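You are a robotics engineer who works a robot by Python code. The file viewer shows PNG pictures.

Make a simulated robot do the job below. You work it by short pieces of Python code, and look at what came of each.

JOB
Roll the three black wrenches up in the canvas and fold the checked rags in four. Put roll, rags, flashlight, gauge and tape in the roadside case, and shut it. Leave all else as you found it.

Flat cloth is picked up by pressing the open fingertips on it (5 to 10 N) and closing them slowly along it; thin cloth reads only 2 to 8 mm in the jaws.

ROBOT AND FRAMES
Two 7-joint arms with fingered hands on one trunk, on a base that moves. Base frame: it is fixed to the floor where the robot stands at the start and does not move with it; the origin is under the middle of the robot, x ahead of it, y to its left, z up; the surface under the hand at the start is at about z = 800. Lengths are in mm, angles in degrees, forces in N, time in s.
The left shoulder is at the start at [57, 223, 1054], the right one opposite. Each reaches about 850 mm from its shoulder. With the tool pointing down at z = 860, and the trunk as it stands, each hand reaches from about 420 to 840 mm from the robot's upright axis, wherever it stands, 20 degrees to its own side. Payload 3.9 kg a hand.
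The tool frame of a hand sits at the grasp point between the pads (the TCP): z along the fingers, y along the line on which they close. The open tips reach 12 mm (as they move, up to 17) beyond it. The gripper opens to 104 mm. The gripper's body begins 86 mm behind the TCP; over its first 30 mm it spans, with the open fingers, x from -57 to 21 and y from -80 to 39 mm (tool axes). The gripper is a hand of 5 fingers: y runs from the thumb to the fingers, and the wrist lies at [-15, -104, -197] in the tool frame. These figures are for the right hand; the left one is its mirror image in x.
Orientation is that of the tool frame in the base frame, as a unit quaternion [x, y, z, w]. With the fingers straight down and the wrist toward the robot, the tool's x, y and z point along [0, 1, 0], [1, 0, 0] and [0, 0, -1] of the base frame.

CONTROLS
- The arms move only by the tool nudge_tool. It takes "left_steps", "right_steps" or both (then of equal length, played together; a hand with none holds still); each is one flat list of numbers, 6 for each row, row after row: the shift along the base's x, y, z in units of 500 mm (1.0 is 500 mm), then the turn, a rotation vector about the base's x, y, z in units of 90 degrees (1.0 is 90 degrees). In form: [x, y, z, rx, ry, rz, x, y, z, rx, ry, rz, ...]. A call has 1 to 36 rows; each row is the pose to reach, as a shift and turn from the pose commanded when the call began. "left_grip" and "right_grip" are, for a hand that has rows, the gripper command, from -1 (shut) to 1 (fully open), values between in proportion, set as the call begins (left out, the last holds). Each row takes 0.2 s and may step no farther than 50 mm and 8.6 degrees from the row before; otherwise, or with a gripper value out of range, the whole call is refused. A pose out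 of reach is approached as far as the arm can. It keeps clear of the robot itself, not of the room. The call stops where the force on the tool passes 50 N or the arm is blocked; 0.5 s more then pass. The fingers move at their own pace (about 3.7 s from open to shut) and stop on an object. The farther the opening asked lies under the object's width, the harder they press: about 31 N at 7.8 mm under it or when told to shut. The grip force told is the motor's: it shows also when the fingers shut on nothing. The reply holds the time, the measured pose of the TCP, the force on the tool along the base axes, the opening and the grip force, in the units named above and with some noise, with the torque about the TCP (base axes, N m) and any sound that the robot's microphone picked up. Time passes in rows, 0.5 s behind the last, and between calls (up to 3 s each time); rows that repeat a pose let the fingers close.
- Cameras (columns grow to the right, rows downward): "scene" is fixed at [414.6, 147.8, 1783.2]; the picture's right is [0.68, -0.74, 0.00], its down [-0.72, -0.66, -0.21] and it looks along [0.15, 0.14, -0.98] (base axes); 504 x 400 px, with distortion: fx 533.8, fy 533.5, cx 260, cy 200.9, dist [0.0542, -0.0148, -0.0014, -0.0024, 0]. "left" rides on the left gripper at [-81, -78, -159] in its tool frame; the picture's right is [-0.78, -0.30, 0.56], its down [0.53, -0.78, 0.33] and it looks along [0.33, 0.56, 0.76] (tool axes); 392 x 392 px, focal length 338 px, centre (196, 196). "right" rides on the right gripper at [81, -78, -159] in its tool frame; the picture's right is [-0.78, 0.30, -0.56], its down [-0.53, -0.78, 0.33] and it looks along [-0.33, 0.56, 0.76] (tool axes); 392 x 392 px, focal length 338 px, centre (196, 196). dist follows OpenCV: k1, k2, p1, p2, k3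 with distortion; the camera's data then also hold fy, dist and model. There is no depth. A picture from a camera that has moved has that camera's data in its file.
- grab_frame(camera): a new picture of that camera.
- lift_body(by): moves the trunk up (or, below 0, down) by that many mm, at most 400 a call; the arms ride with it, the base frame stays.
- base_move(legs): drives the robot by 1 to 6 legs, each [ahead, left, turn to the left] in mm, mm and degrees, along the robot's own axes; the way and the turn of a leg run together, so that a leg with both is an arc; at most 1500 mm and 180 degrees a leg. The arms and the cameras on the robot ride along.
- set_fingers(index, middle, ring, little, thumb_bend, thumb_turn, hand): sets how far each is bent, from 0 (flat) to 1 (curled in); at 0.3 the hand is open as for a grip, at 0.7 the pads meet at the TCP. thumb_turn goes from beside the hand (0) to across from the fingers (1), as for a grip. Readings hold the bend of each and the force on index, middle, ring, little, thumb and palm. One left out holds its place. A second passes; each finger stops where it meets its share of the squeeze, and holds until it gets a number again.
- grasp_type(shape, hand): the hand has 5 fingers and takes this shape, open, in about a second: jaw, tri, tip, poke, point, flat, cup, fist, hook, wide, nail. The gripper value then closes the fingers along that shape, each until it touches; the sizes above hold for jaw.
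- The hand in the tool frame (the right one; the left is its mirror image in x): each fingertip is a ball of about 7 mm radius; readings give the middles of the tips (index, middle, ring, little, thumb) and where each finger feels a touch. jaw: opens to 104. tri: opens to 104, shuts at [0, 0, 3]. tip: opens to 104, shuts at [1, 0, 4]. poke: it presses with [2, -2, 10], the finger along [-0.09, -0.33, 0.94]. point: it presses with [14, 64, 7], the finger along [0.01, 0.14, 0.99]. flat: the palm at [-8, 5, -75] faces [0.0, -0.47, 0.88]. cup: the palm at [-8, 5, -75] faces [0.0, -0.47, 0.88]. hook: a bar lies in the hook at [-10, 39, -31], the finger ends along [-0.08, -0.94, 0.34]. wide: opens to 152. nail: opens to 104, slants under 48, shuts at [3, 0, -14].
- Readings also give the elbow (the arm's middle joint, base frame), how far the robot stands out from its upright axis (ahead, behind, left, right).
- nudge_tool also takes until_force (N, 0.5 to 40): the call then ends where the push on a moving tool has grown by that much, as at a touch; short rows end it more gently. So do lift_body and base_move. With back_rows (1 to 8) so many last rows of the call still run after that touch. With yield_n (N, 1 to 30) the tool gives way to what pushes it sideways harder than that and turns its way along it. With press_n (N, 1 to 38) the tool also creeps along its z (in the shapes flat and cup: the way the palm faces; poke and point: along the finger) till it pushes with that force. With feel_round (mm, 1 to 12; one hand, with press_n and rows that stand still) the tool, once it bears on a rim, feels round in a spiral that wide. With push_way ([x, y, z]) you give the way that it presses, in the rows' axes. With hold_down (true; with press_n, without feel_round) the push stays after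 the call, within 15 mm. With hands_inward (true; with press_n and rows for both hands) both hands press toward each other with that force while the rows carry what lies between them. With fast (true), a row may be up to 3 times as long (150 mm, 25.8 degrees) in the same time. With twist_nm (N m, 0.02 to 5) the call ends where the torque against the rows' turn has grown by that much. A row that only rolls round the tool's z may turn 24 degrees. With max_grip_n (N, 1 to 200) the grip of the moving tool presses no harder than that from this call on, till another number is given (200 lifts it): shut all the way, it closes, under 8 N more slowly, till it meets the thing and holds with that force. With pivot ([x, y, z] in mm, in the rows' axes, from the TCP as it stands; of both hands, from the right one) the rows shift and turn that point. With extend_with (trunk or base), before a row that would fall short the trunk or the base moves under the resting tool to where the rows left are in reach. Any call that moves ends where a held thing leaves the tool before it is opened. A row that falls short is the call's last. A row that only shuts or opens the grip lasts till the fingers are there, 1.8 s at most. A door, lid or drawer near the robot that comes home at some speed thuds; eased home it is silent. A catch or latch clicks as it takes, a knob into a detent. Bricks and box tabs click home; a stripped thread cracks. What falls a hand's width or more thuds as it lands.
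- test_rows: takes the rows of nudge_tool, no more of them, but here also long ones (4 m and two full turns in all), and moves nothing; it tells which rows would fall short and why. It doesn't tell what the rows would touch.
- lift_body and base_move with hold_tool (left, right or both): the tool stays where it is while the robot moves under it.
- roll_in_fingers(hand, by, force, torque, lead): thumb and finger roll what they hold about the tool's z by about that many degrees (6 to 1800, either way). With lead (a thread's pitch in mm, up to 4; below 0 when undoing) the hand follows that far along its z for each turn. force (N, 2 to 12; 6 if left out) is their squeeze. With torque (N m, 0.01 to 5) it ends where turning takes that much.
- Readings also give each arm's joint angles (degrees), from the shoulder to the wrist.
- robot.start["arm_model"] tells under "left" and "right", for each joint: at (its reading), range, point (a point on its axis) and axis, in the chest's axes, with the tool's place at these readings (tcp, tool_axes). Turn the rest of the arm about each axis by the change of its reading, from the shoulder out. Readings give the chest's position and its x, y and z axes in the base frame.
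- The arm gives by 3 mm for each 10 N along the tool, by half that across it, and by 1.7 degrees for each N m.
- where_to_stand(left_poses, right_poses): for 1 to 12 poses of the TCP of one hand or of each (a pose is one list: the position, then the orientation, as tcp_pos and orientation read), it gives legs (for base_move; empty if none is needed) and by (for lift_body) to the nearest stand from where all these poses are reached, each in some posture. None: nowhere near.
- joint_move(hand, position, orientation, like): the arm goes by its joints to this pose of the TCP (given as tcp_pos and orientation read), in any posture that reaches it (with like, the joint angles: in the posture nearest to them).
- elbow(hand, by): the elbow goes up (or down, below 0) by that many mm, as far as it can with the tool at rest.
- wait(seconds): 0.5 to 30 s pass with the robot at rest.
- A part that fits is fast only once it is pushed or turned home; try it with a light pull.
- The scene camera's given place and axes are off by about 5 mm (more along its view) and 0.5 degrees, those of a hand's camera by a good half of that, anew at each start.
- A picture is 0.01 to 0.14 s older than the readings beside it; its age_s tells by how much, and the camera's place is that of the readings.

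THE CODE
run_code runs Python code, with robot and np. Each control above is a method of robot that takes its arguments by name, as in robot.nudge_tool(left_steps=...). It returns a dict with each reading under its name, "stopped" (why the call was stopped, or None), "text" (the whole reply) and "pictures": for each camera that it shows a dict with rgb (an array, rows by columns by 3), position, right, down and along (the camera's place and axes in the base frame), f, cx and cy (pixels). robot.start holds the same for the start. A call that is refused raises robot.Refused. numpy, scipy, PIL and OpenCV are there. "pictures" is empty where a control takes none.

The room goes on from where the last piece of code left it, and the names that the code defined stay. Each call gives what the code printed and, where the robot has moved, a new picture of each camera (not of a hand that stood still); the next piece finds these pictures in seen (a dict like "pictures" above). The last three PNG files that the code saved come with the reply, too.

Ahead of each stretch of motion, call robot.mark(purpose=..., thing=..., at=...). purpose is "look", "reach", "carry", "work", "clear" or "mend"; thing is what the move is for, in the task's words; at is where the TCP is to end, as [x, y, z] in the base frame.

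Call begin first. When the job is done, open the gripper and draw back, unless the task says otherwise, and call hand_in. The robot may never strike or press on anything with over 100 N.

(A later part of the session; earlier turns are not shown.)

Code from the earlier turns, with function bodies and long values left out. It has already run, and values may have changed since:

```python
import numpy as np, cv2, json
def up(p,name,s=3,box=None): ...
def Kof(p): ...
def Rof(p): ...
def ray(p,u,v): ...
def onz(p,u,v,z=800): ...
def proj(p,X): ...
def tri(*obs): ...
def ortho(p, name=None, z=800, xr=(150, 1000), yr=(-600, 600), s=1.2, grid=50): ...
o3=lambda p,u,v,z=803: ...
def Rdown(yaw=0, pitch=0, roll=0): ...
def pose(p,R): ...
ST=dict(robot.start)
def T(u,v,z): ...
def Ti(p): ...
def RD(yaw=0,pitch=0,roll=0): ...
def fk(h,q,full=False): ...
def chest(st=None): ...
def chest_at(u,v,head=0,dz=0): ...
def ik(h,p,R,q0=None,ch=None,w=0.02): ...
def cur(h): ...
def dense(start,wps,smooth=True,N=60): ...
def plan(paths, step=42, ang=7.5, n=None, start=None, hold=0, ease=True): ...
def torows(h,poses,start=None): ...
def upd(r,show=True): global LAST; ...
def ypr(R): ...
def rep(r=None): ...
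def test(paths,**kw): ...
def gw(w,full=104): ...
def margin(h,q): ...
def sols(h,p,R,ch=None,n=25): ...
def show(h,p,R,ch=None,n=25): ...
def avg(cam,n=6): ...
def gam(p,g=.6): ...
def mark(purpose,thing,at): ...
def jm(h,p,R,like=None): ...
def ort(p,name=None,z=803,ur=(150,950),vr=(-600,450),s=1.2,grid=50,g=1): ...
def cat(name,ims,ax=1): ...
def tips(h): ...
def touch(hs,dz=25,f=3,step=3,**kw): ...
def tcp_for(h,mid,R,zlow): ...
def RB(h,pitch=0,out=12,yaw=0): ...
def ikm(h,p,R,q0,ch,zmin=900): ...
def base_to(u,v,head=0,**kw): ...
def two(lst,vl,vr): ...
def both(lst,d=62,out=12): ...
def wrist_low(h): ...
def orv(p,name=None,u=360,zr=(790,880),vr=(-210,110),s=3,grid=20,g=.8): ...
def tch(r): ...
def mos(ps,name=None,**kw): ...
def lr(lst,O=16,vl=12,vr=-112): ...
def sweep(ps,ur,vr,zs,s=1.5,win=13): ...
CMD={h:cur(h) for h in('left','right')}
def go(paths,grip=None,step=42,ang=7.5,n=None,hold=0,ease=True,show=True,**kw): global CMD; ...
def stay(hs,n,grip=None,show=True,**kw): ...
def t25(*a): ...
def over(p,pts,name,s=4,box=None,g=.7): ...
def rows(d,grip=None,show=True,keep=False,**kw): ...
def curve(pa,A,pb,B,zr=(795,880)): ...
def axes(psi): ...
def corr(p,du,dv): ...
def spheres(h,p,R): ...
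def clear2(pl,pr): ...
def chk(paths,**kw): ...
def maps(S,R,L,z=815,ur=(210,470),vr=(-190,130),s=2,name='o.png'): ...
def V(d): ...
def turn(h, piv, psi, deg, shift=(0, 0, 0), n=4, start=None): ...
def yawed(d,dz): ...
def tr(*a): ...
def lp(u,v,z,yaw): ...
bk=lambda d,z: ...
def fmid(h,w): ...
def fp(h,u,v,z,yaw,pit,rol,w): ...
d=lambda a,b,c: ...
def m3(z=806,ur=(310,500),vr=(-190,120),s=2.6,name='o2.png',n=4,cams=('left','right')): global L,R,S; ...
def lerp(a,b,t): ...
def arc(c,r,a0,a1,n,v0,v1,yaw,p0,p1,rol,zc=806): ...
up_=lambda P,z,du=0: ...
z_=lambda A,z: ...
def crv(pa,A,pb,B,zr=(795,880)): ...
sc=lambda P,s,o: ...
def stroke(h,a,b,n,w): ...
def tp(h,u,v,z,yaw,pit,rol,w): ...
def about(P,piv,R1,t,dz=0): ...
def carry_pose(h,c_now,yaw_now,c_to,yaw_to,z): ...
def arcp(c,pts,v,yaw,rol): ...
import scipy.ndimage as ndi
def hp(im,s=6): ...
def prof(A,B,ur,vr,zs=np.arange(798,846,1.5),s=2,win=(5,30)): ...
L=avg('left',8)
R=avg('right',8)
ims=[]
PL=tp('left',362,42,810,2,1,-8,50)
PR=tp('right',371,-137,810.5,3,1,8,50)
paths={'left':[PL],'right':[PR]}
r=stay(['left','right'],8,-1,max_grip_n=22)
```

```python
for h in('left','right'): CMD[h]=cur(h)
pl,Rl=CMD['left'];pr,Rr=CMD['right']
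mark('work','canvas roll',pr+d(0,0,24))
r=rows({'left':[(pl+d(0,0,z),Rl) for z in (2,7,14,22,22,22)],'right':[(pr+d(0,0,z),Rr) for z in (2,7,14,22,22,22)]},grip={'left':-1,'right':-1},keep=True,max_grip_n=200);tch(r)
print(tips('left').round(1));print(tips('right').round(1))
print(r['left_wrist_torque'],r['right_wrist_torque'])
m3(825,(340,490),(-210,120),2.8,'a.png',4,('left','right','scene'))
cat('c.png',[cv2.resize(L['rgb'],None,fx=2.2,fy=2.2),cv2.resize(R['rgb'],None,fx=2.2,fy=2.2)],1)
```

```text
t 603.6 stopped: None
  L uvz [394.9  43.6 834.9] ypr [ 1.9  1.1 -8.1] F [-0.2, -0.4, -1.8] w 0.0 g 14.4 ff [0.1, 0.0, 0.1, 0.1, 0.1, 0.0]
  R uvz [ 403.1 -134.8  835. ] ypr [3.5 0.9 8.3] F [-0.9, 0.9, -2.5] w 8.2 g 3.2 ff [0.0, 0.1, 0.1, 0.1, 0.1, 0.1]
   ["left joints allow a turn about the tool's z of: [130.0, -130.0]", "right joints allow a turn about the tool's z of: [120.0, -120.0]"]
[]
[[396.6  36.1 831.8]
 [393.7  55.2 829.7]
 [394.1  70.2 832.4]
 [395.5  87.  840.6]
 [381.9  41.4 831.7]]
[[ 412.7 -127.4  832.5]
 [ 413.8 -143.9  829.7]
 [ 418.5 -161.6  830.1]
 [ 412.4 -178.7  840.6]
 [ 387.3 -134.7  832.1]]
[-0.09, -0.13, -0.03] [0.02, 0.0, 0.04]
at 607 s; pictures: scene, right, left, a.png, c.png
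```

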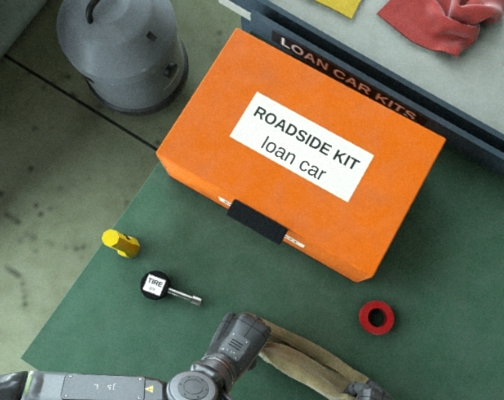

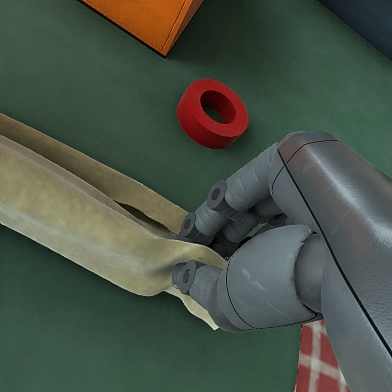

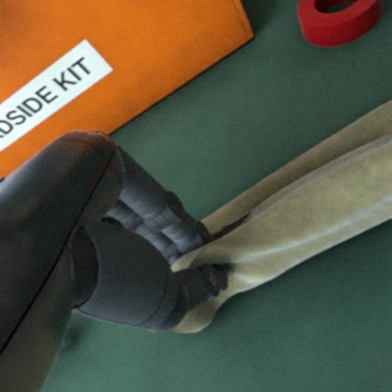

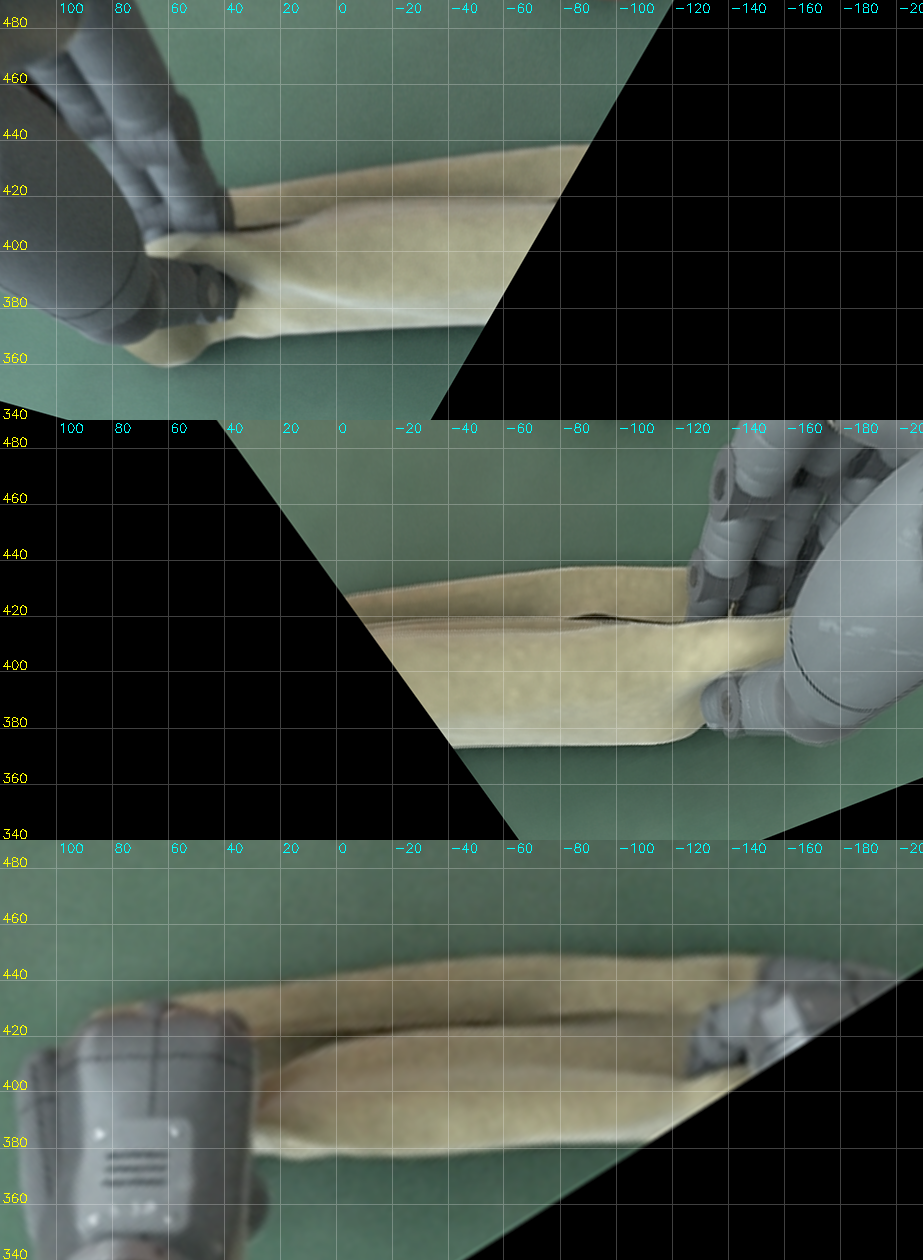

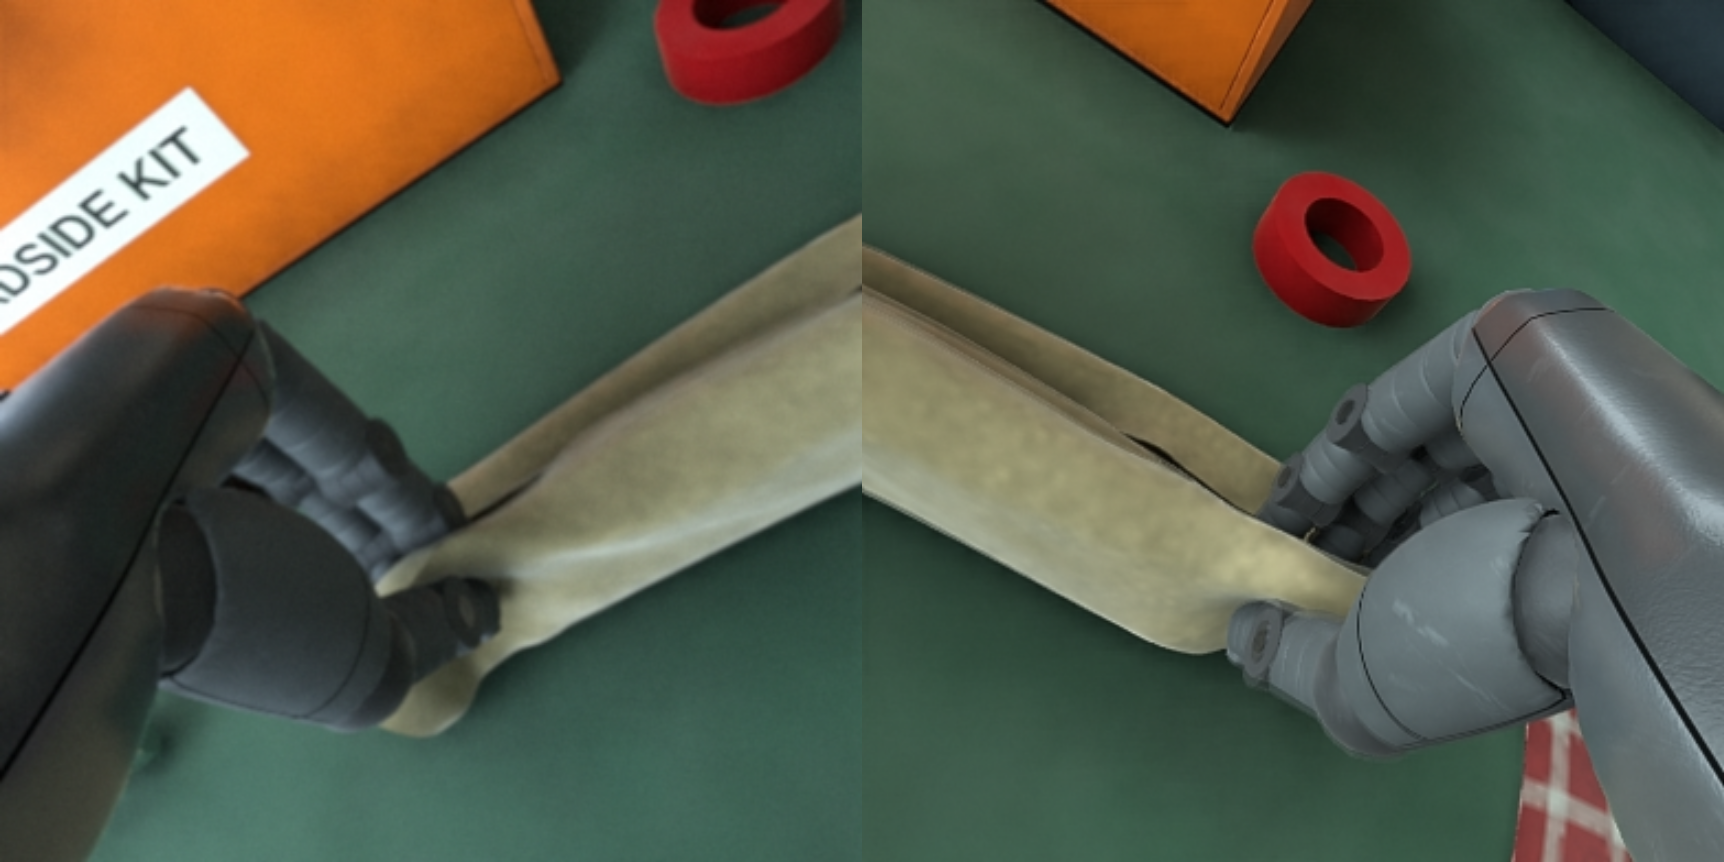

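```python
pl,Rl=CMD['left'];pr,Rr=CMD['right']
pl=cur('left')[0];pr=cur('right')[0];CMD['left']=(pl,Rl);CMD['right']=(pr,Rr)
mark('work','canvas roll',pr+d(-22,0,50))
seq=((0,4),(2,12),(6,23),(12,34),(18,44),(22,50),(22,50))
r=rows({'left':[(pl+d(-a,-min(z,20)*.05,z),Rl) for a,z in seq],'right':[(pr+d(-a,min(z,20)*.05,z),Rr) for a,z in seq]},keep=True)
print(r['left_wrist_torque'],r['right_wrist_torque'])
m3(850,(320,470),(-210,120),2.8,'a.png',3,('left','right','scene'))
cat('c.png',[cv2.resize(L['rgb'],None,fx=2.2,fy=2.2),cv2.resize(R['rgb'],None,fx=2.2,fy=2.2)],1)
```

```text
t 609.2 stopped: None
  L uvz [373.1  43.2 885.2] ypr [ 1.9  1.  -7.6] F [-0.4, -0.1, -2.0] w 0.0 g 30.9 ff [0.0, 0.0, 0.0, 0.0, 0.0, 0.0]
  R uvz [ 381.8 -133.8  885.2] ypr [3.4 0.9 8.3] F [-0.3, 0.8, -2.4] w 0.0 g 30.9 ff [0.0, 0.0, 0.0, 0.0, 0.1, 0.0]
   ["left joints allow a turn about the tool's z of: [150.0, -140.0]", "right joints allow a turn about the tool's z of: [130.0, -140.0]"]
[-0.11, -0.08, -0.06] [0.02, -0.01, 0.0]
at 609 s; pictures: scene, right, left, a.png, c.png
```

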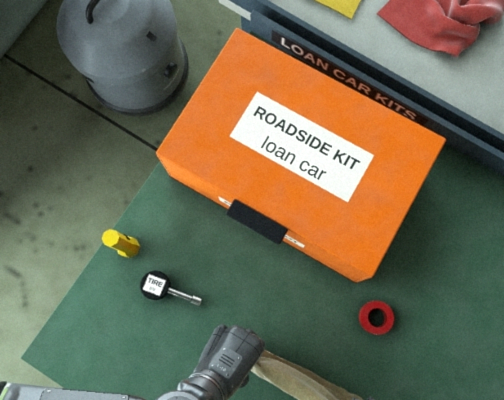

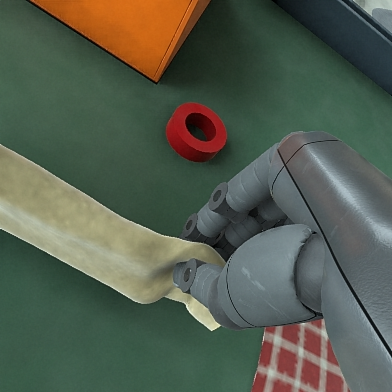

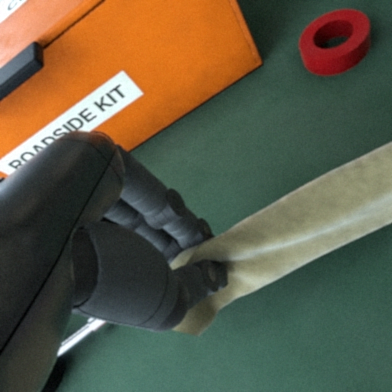

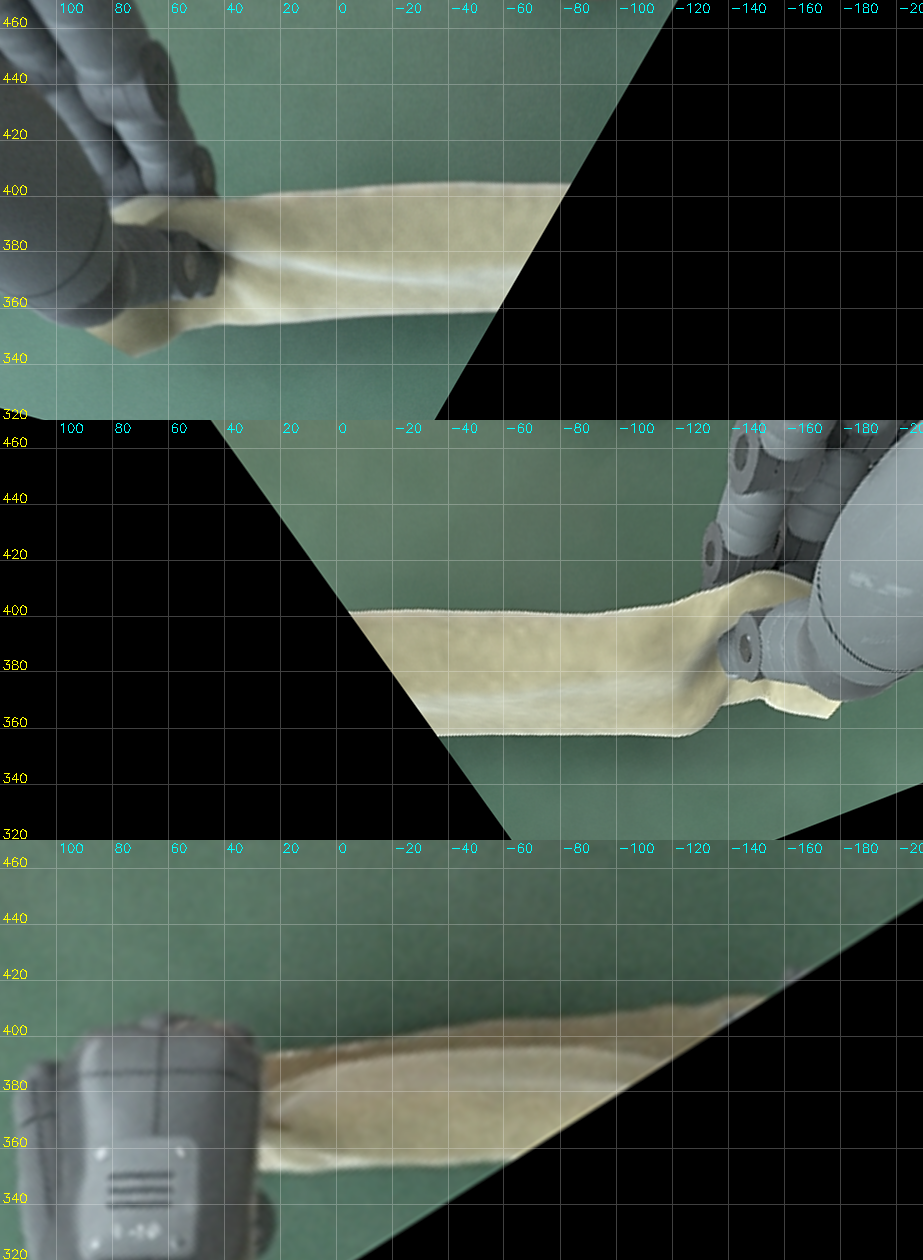

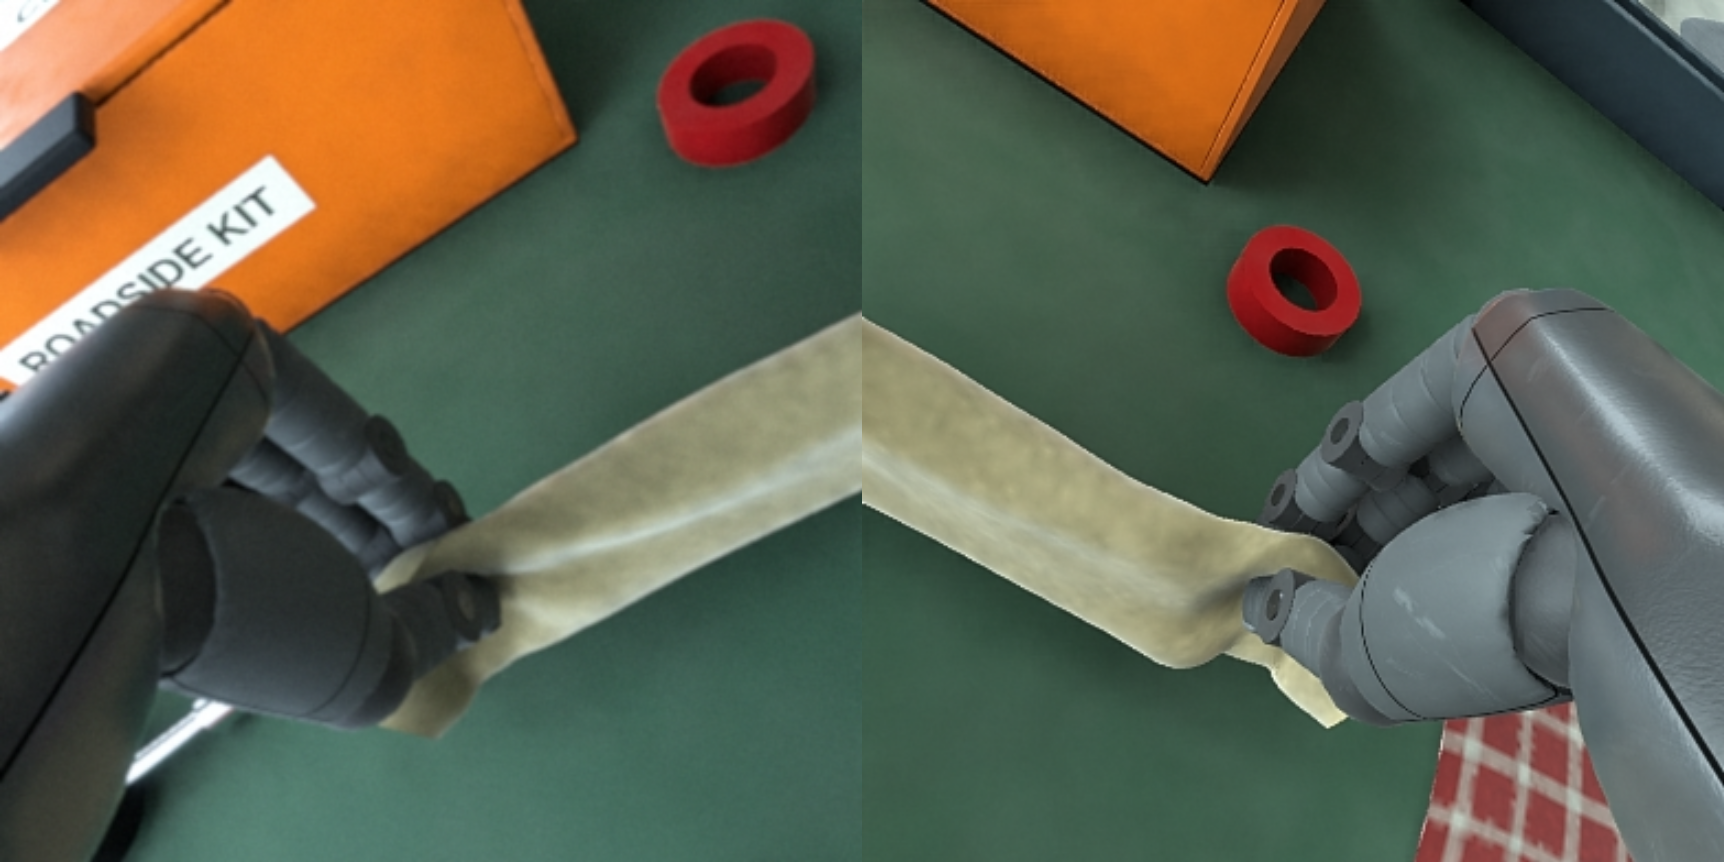

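```python
S=avg('scene',12)
up(gam(S,.7),'s.png',9,(240,320,380,400))
```

```text
at 609 s; pictures: s.png
```

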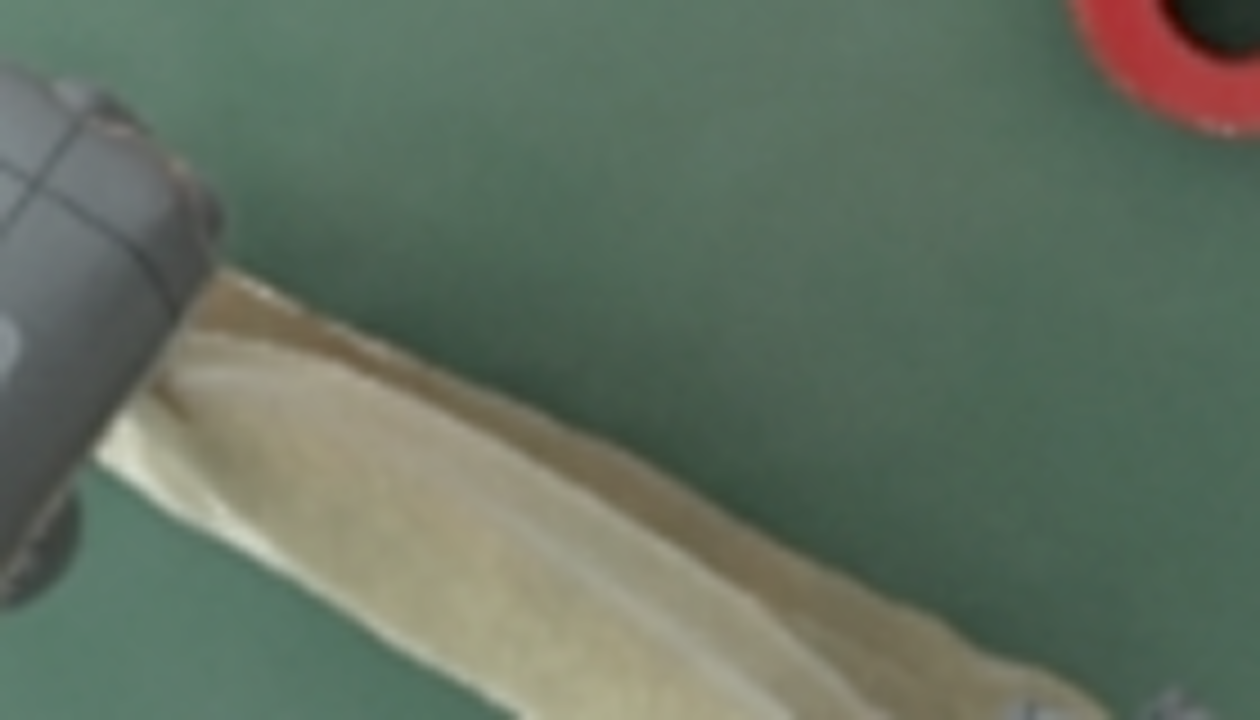

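```python
def LR(u,z,pit): return (T(u-3,43,z),RD(1.5,pit,-7.7)),(T(u+3,-133.5,z),RD(3,pit,8.2))
seq=[(372,886,-5),(364,886,-12),(356,885,-19),(352,883,-25),(372,878,-27),(402,866,-27),(428,851,-26),(447,838,-23),(457,830,-20),(457,830,-20)]
pp={'left':[LR(*s)[0] for s in seq],'right':[LR(*s)[1] for s in seq]}
print([clear2(a,b) for a,b in zip(pp['left'],pp['right'])])
print(robot.test_rows(**{h+'_steps':torows(h,pp[h],CMD[h]) for h in pp})['text'].split('\n')[0])
mark('work','canvas roll over its loose end',pp['right'][-1][0])
r=rows(pp,keep=True)
print(tips('left').round(1));print(tips('right').round(1))
m3(806,(360,540),(-210,120),2.8,'a.png',3,('left','right','scene'))
cat('c.png',[cv2.resize(L['rgb'],None,fx=2.2,fy=2.2),cv2.resize(R['rgb'],None,fx=2.2,fy=2.2)],1)
```

```text
[(12, 153), (13, 151), (13, 150), (13, 149), (13, 148), (13, 148), (13, 148), (13, 149), (13, 150), (13, 150)]
every row is in reach
t 611.5 stopped: None
  L uvz [454.4  43.3 830.3] ypr [  1.9 -20.1  -7.5] F [0.2, -0.2, -0.6] w 0.0 g 30.9 ff [0.0, 0.0, 0.0, 0.0, 0.1, 0.1]
  R uvz [ 462.1 -132.9  832.2] ypr [  2.6 -20.    8.3] F [0.5, 1.1, 2.8] w 0.0 g 31.1 ff [0.0, 0.1, 0.0, 0.0, 0.1, 0.1]
   ["left joints allow a turn about the tool's z of: [50.0, -50.0]", "right joints allow a turn about the tool's z of: [40.0, -40.0]"]
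[[456.3  36.6 826.7]
 [450.4  53.7 827.8]
 [449.7  69.4 830.4]
 [459.1  86.5 834.9]
 [442.5  39.6 831.5]]
[[ 465.5 -124.6  826.5]
 [ 464.5 -145.1  826.4]
 [ 465.  -158.8  830. ]
 [ 468.3 -177.2  836.4]
 [ 455.4 -133.7  832.4]]
at 612 s; pictures: scene, right, left, a.png, c.png
```

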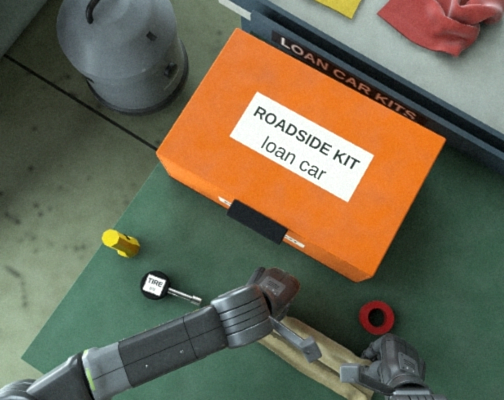

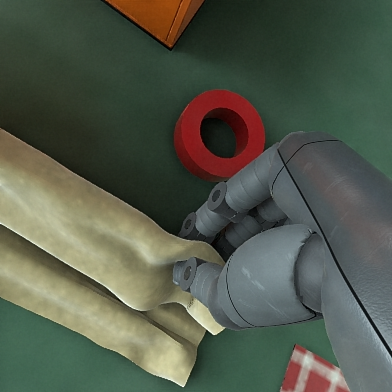

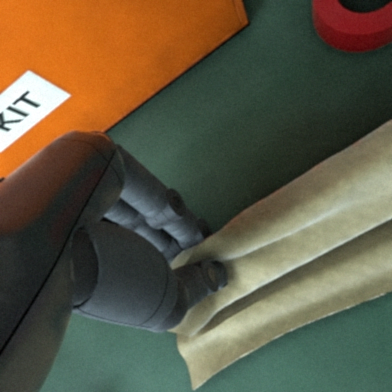

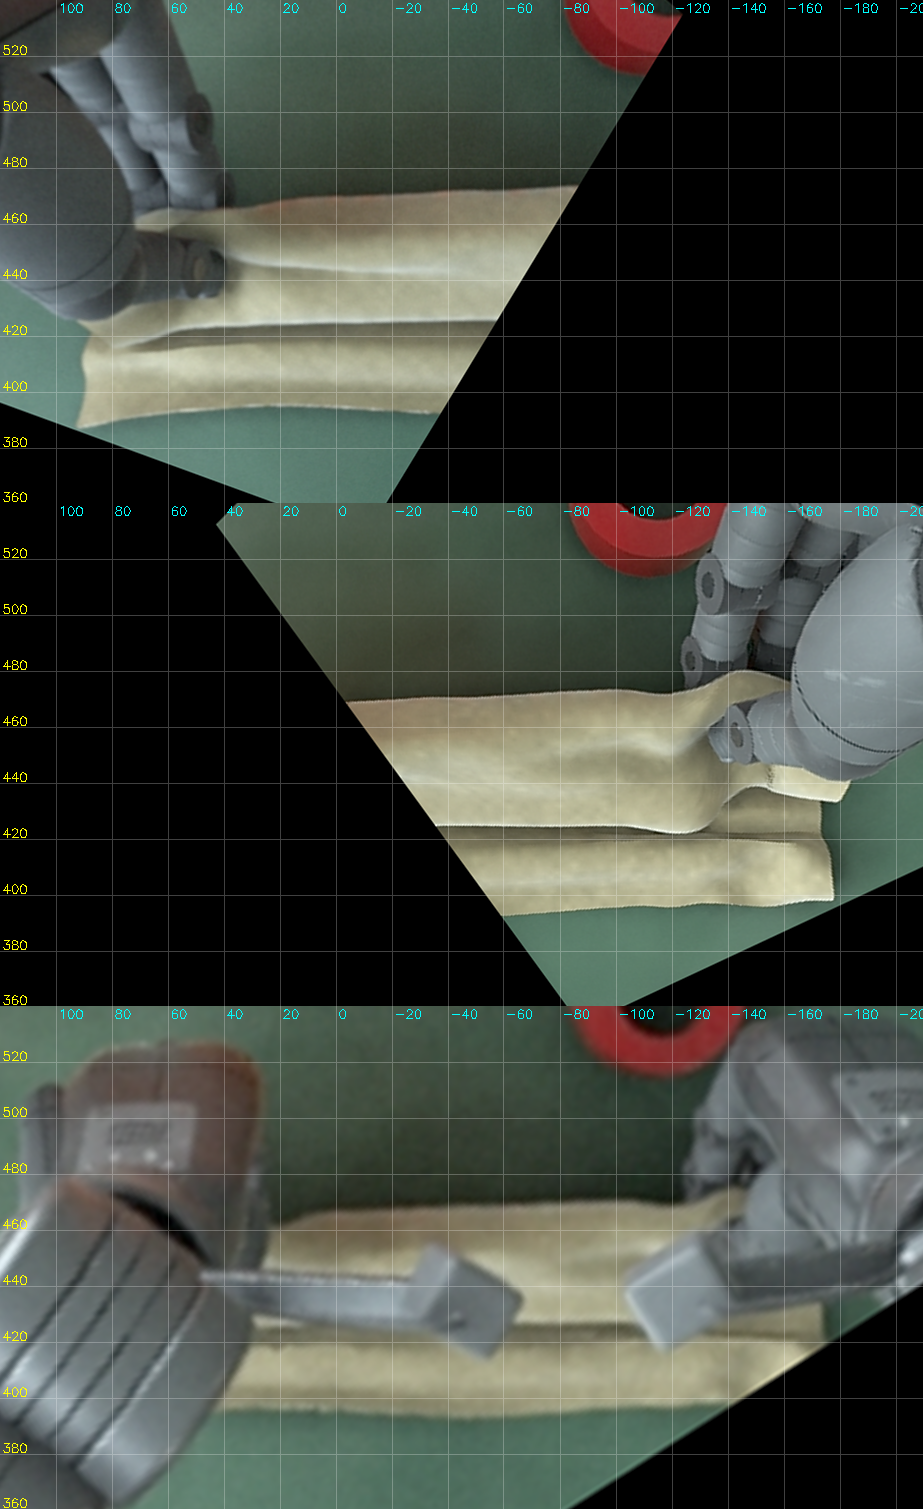

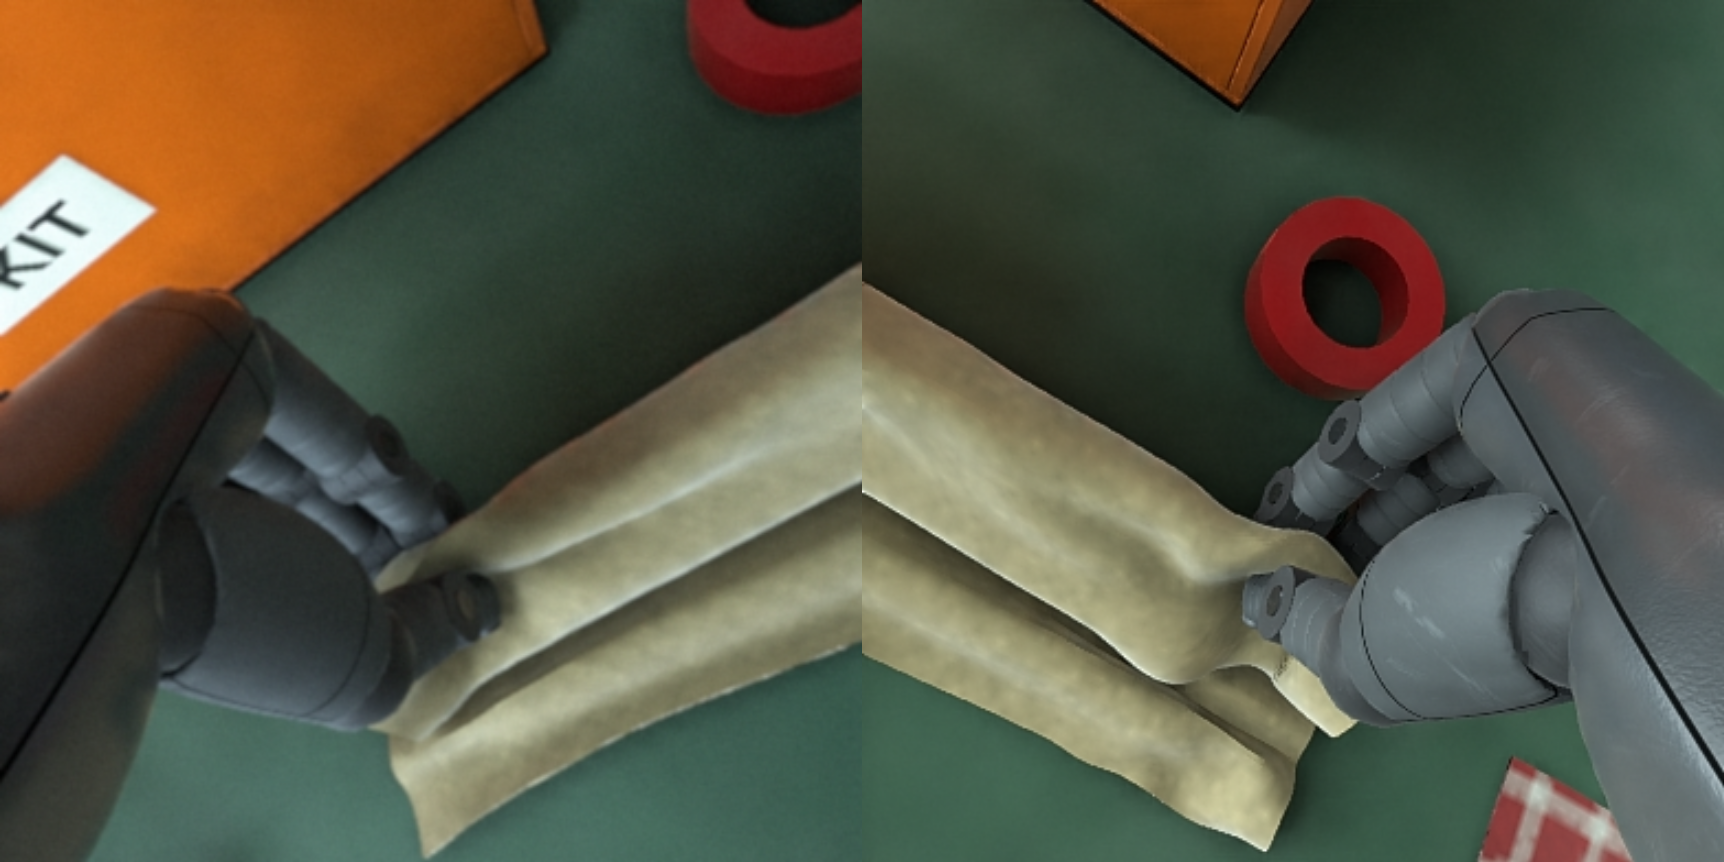

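```python
for h in('left','right'): CMD[h]=cur(h)
pl,Rl=CMD['left'];pr,Rr=CMD['right']
mark('clear','canvas roll',pr+d(-20,-20,70))
r=rows({'left':[(pl+d(a,0,z),Rl) for a,z in ((0,-2),(0,-1),(0,1),(0,4),(0,10),(0,20))],'right':[(pr+d(a,0,z),Rr) for a,z in ((0,0),(0,1),(0,3),(0,5),(0,10),(0,20))]},grip={'left':gw(38),'right':gw(38)},keep=True)
paths={'left':[(pl+d(-10,8,50),RD(1,-16,-7.5)),(T(400,75,925),RD(0,-8,-6))],'right':[(pr+d(-10,-8,50),RD(2,-16,8)),(T(410,-175,925),RD(0,-8,6))]}
chk(paths)
r=go(paths)
m3(812,(360,540),(-210,120),2.8,'a.png',4,('left','right','scene'))
cat('c.png',[cv2.resize(L['rgb'],None,fx=2.2,fy=2.2),cv2.resize(R['rgb'],None,fx=2.2,fy=2.2)],1)
```

```text
t 614.4 stopped: None
  L uvz [454.4  43.5 850.4] ypr [  1.7 -20.1  -7.4] F [-0.6, 0.4, -0.3] w 39.1 g 0.1 ff [0.1, 0.1, 0.0, 0.0, 0.1, 0.0]
  R uvz [ 460.7 -133.1  850.4] ypr [  2.6 -20.    8.2] F [-0.1, 0.0, -0.1] w 36.3 g 0.1 ff [0.0, 0.0, 0.0, 0.0, 0.1, 0.1]
   ["left joints allow a turn about the tool's z of: [50.0, -50.0]", "right joints allow a turn about the tool's z of: [40.0, -40.0]"]
cam/body clearance [(28, 167), (47, 193), (72, 222)]
3 rows: every row is in reach
t 615.8 stopped: None
  L uvz [399.1  74.4 924.8] ypr [ 0.1 -8.  -6. ] F [-0.4, 0.7, 0.1] w 39.1 g 0.1 ff [0.1, 0.1, 0.1, 0.0, 0.0, 0.0]
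  R uvz [ 409.2 -175.6  925.4] ypr [ 0.1 -7.8  5.8] F [-0.1, -0.1, 0.4] w 36.3 g 0.1 ff [0.1, 0.0, 0.0, 0.1, 0.0, 0.0]
   ["left joints allow a turn about the tool's z of: [100.0, -100.0]", "right joints allow a turn about the tool's z of: [100.0, -100.0]"]
at 616 s; pictures: scene, right, left, a.png, c.png
```

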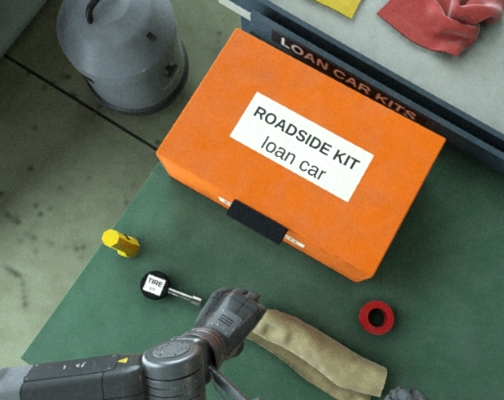

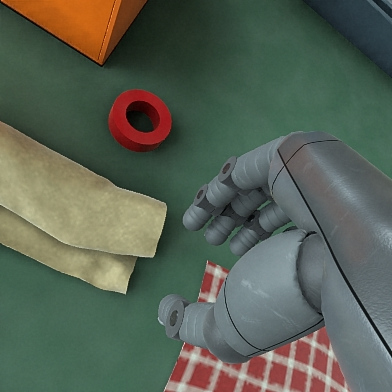

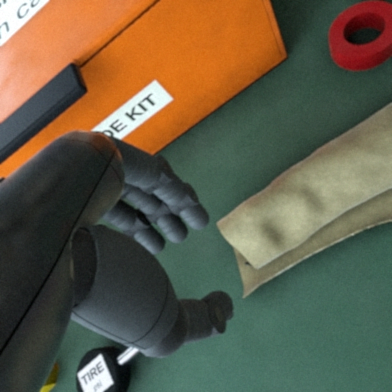

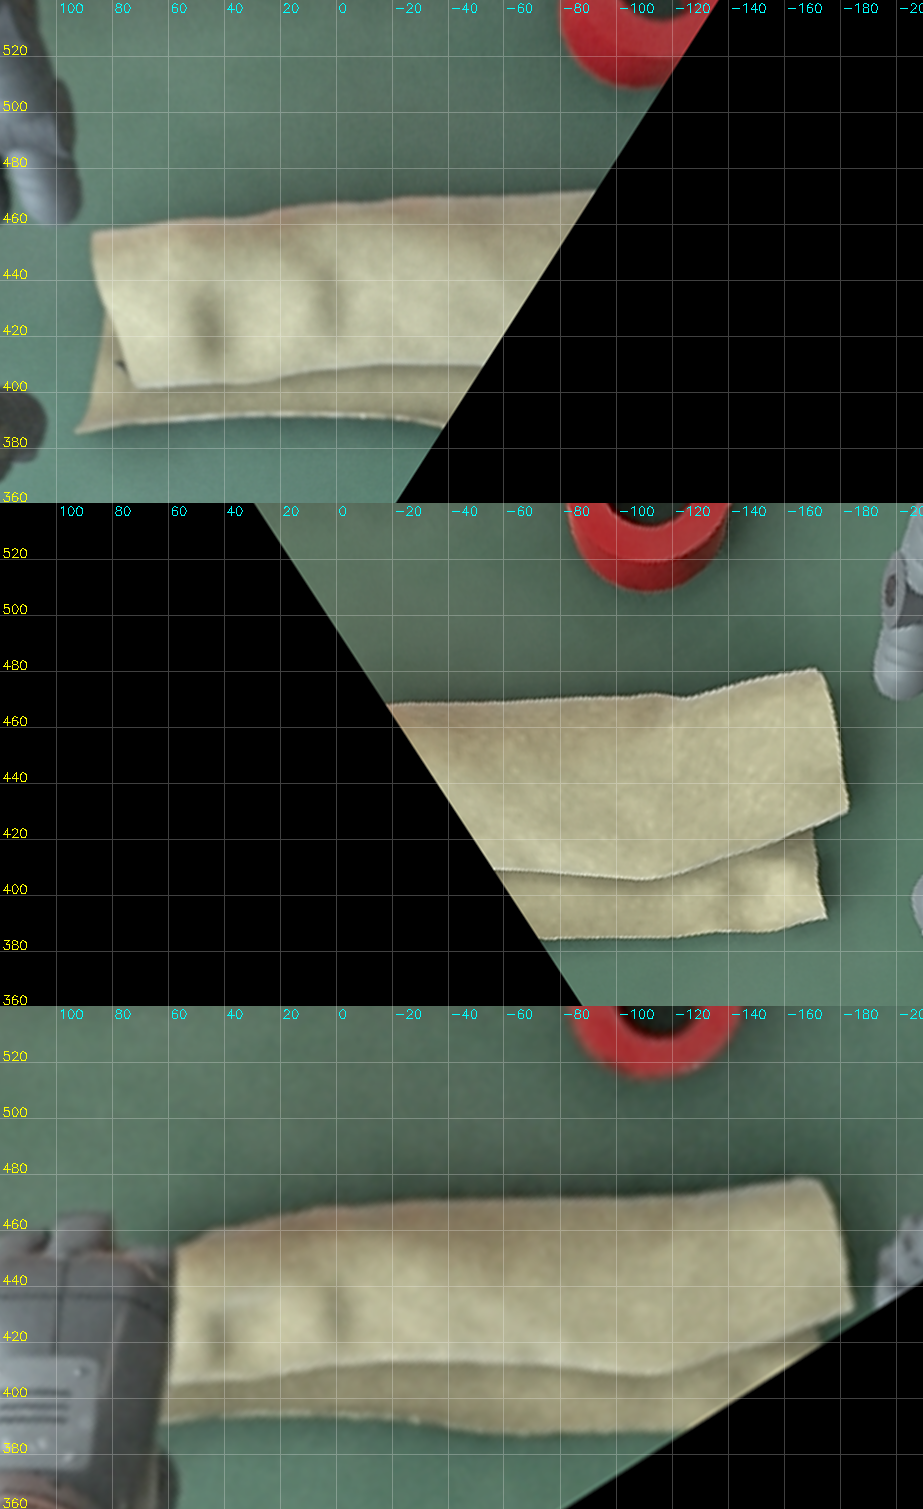

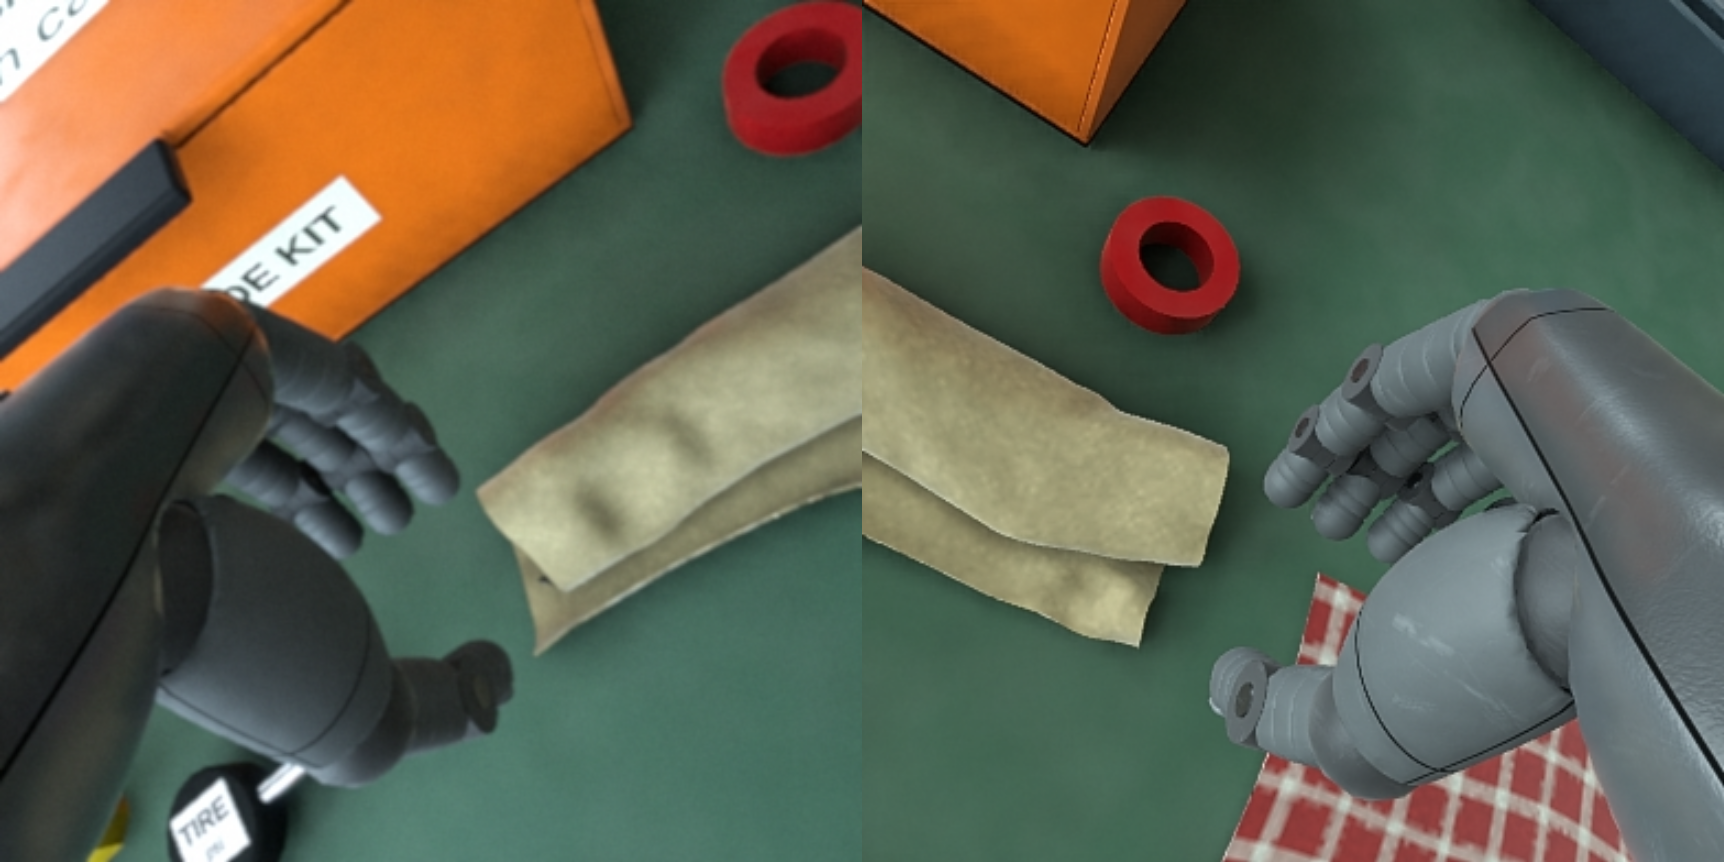

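```python
L=avg('left',16);R=avg('right',8)
up(gam(L,.7),'l.png',9,(200,190,320,310))
up(gam(R,.7),'r.png',7,(40,160,190,310))
print(Ti(L['position']))
```

```text
[ 343.1   11.3 1101. ]
at 616 s; pictures: l.png, r.png
```

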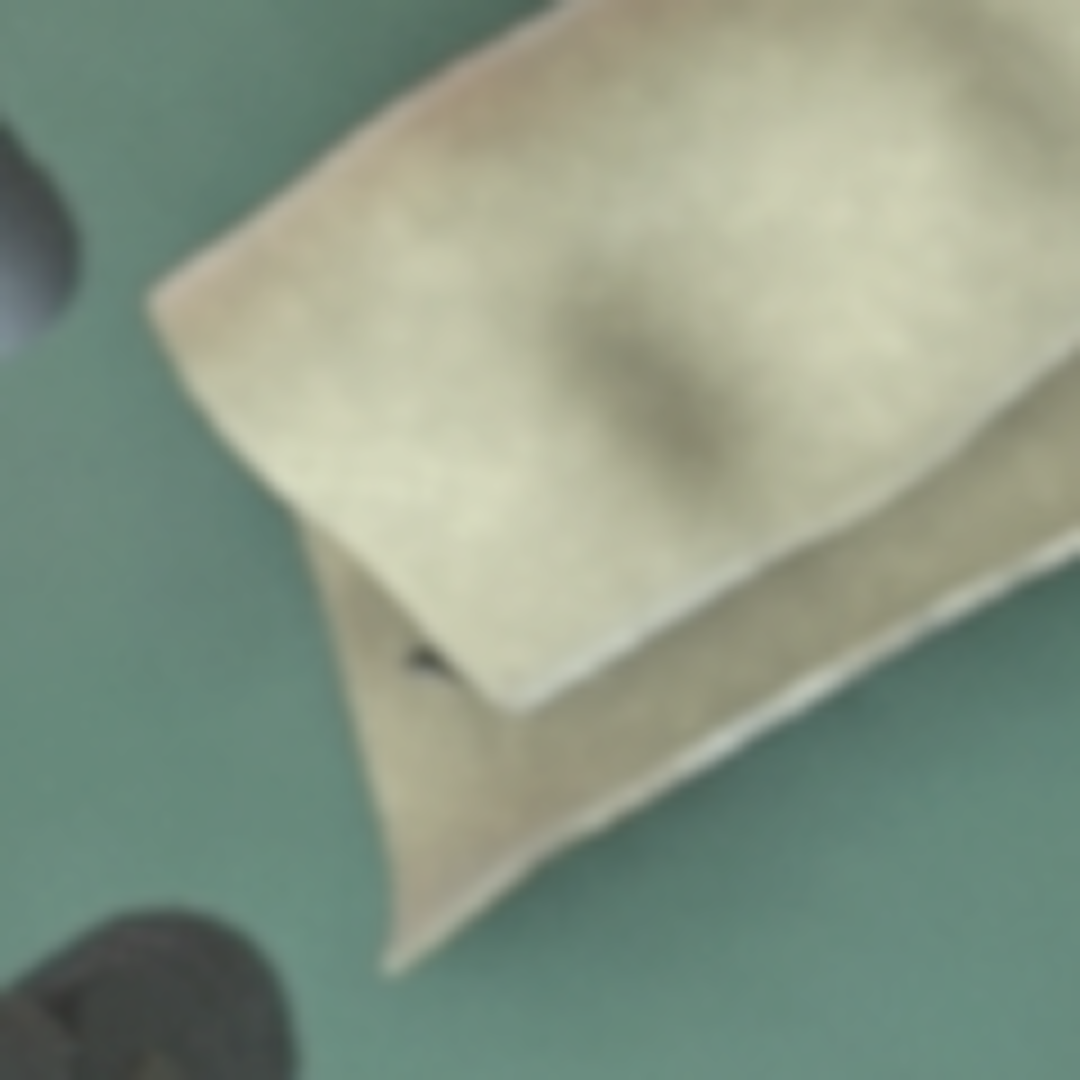

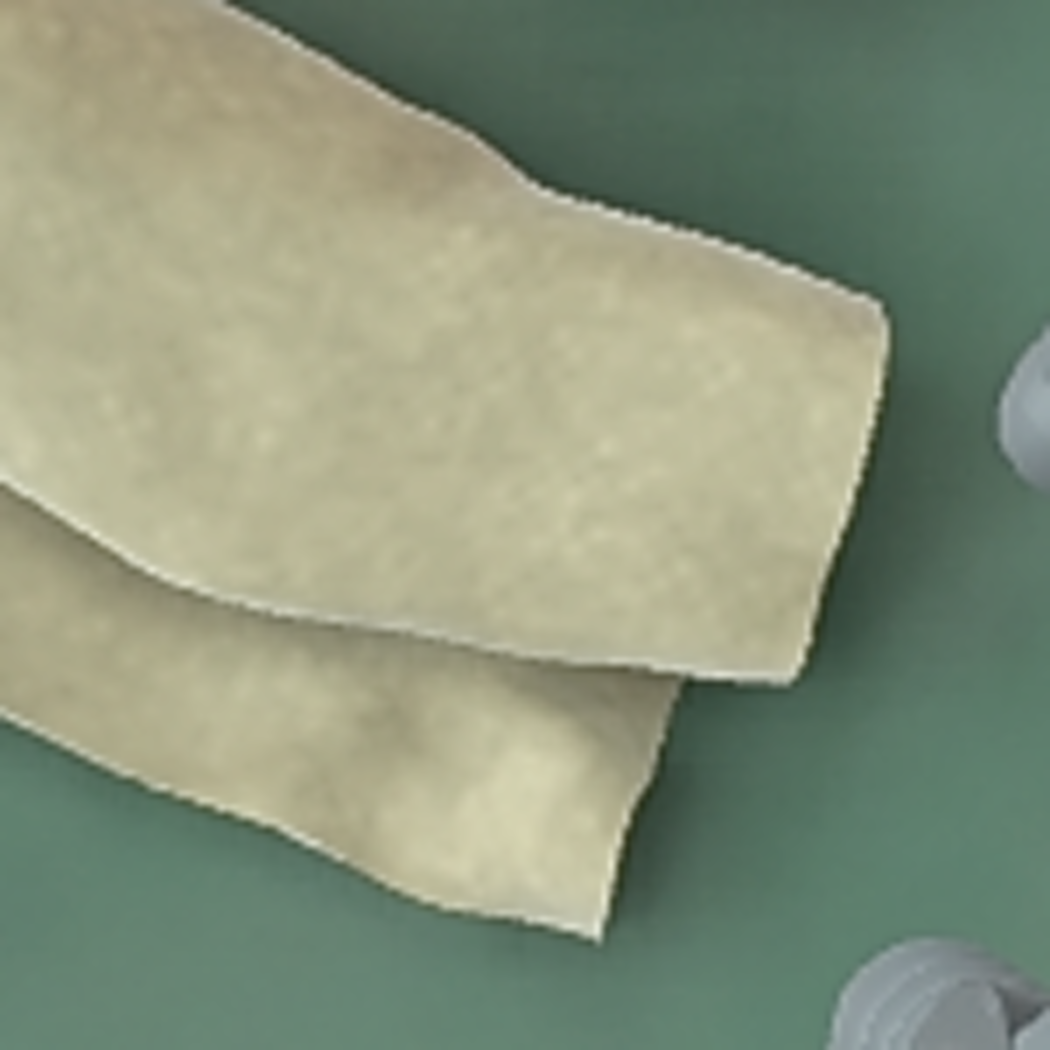

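```python
print(ST['robot x, y, heading'])
mark('reach','red checked rag',cur('right')[0]+d(-20,-330,0))
r=base_to(-230,-380,0)
m3(801,(140,560),(-620,-170),1.7,'a.png',4,('left','right'))
cat('c.png',[cv2.resize(L['rgb'],None,fx=2.2,fy=2.2),cv2.resize(R['rgb'],None,fx=2.2,fy=2.2)],1)
up(S,'s.png',4,(220,220,440,400))
```

```text
[-194.0, -86.0, 10.0]
t 618.5 stopped: None
  L uvz [ 376.3 -252.4  924.9] ypr [ 0.5 -8.1 -6.1] F [-1.0, 0.4, -0.1] w 39.1 g 0.0 ff [0.0, 0.1, 0.0, 0.0, 0.0, 0.0]
  R uvz [ 387.3 -502.3  925.2] ypr [ 0.3 -7.9  5.9] F [-0.1, -0.2, 0.1] w 36.3 g 0.1 ff [0.1, 0.1, 0.0, 0.1, 0.1, 0.1]
base [-232.5 -377.8] 0.1
at 618 s; pictures: scene, right, left, a.png, c.png, s.png
```

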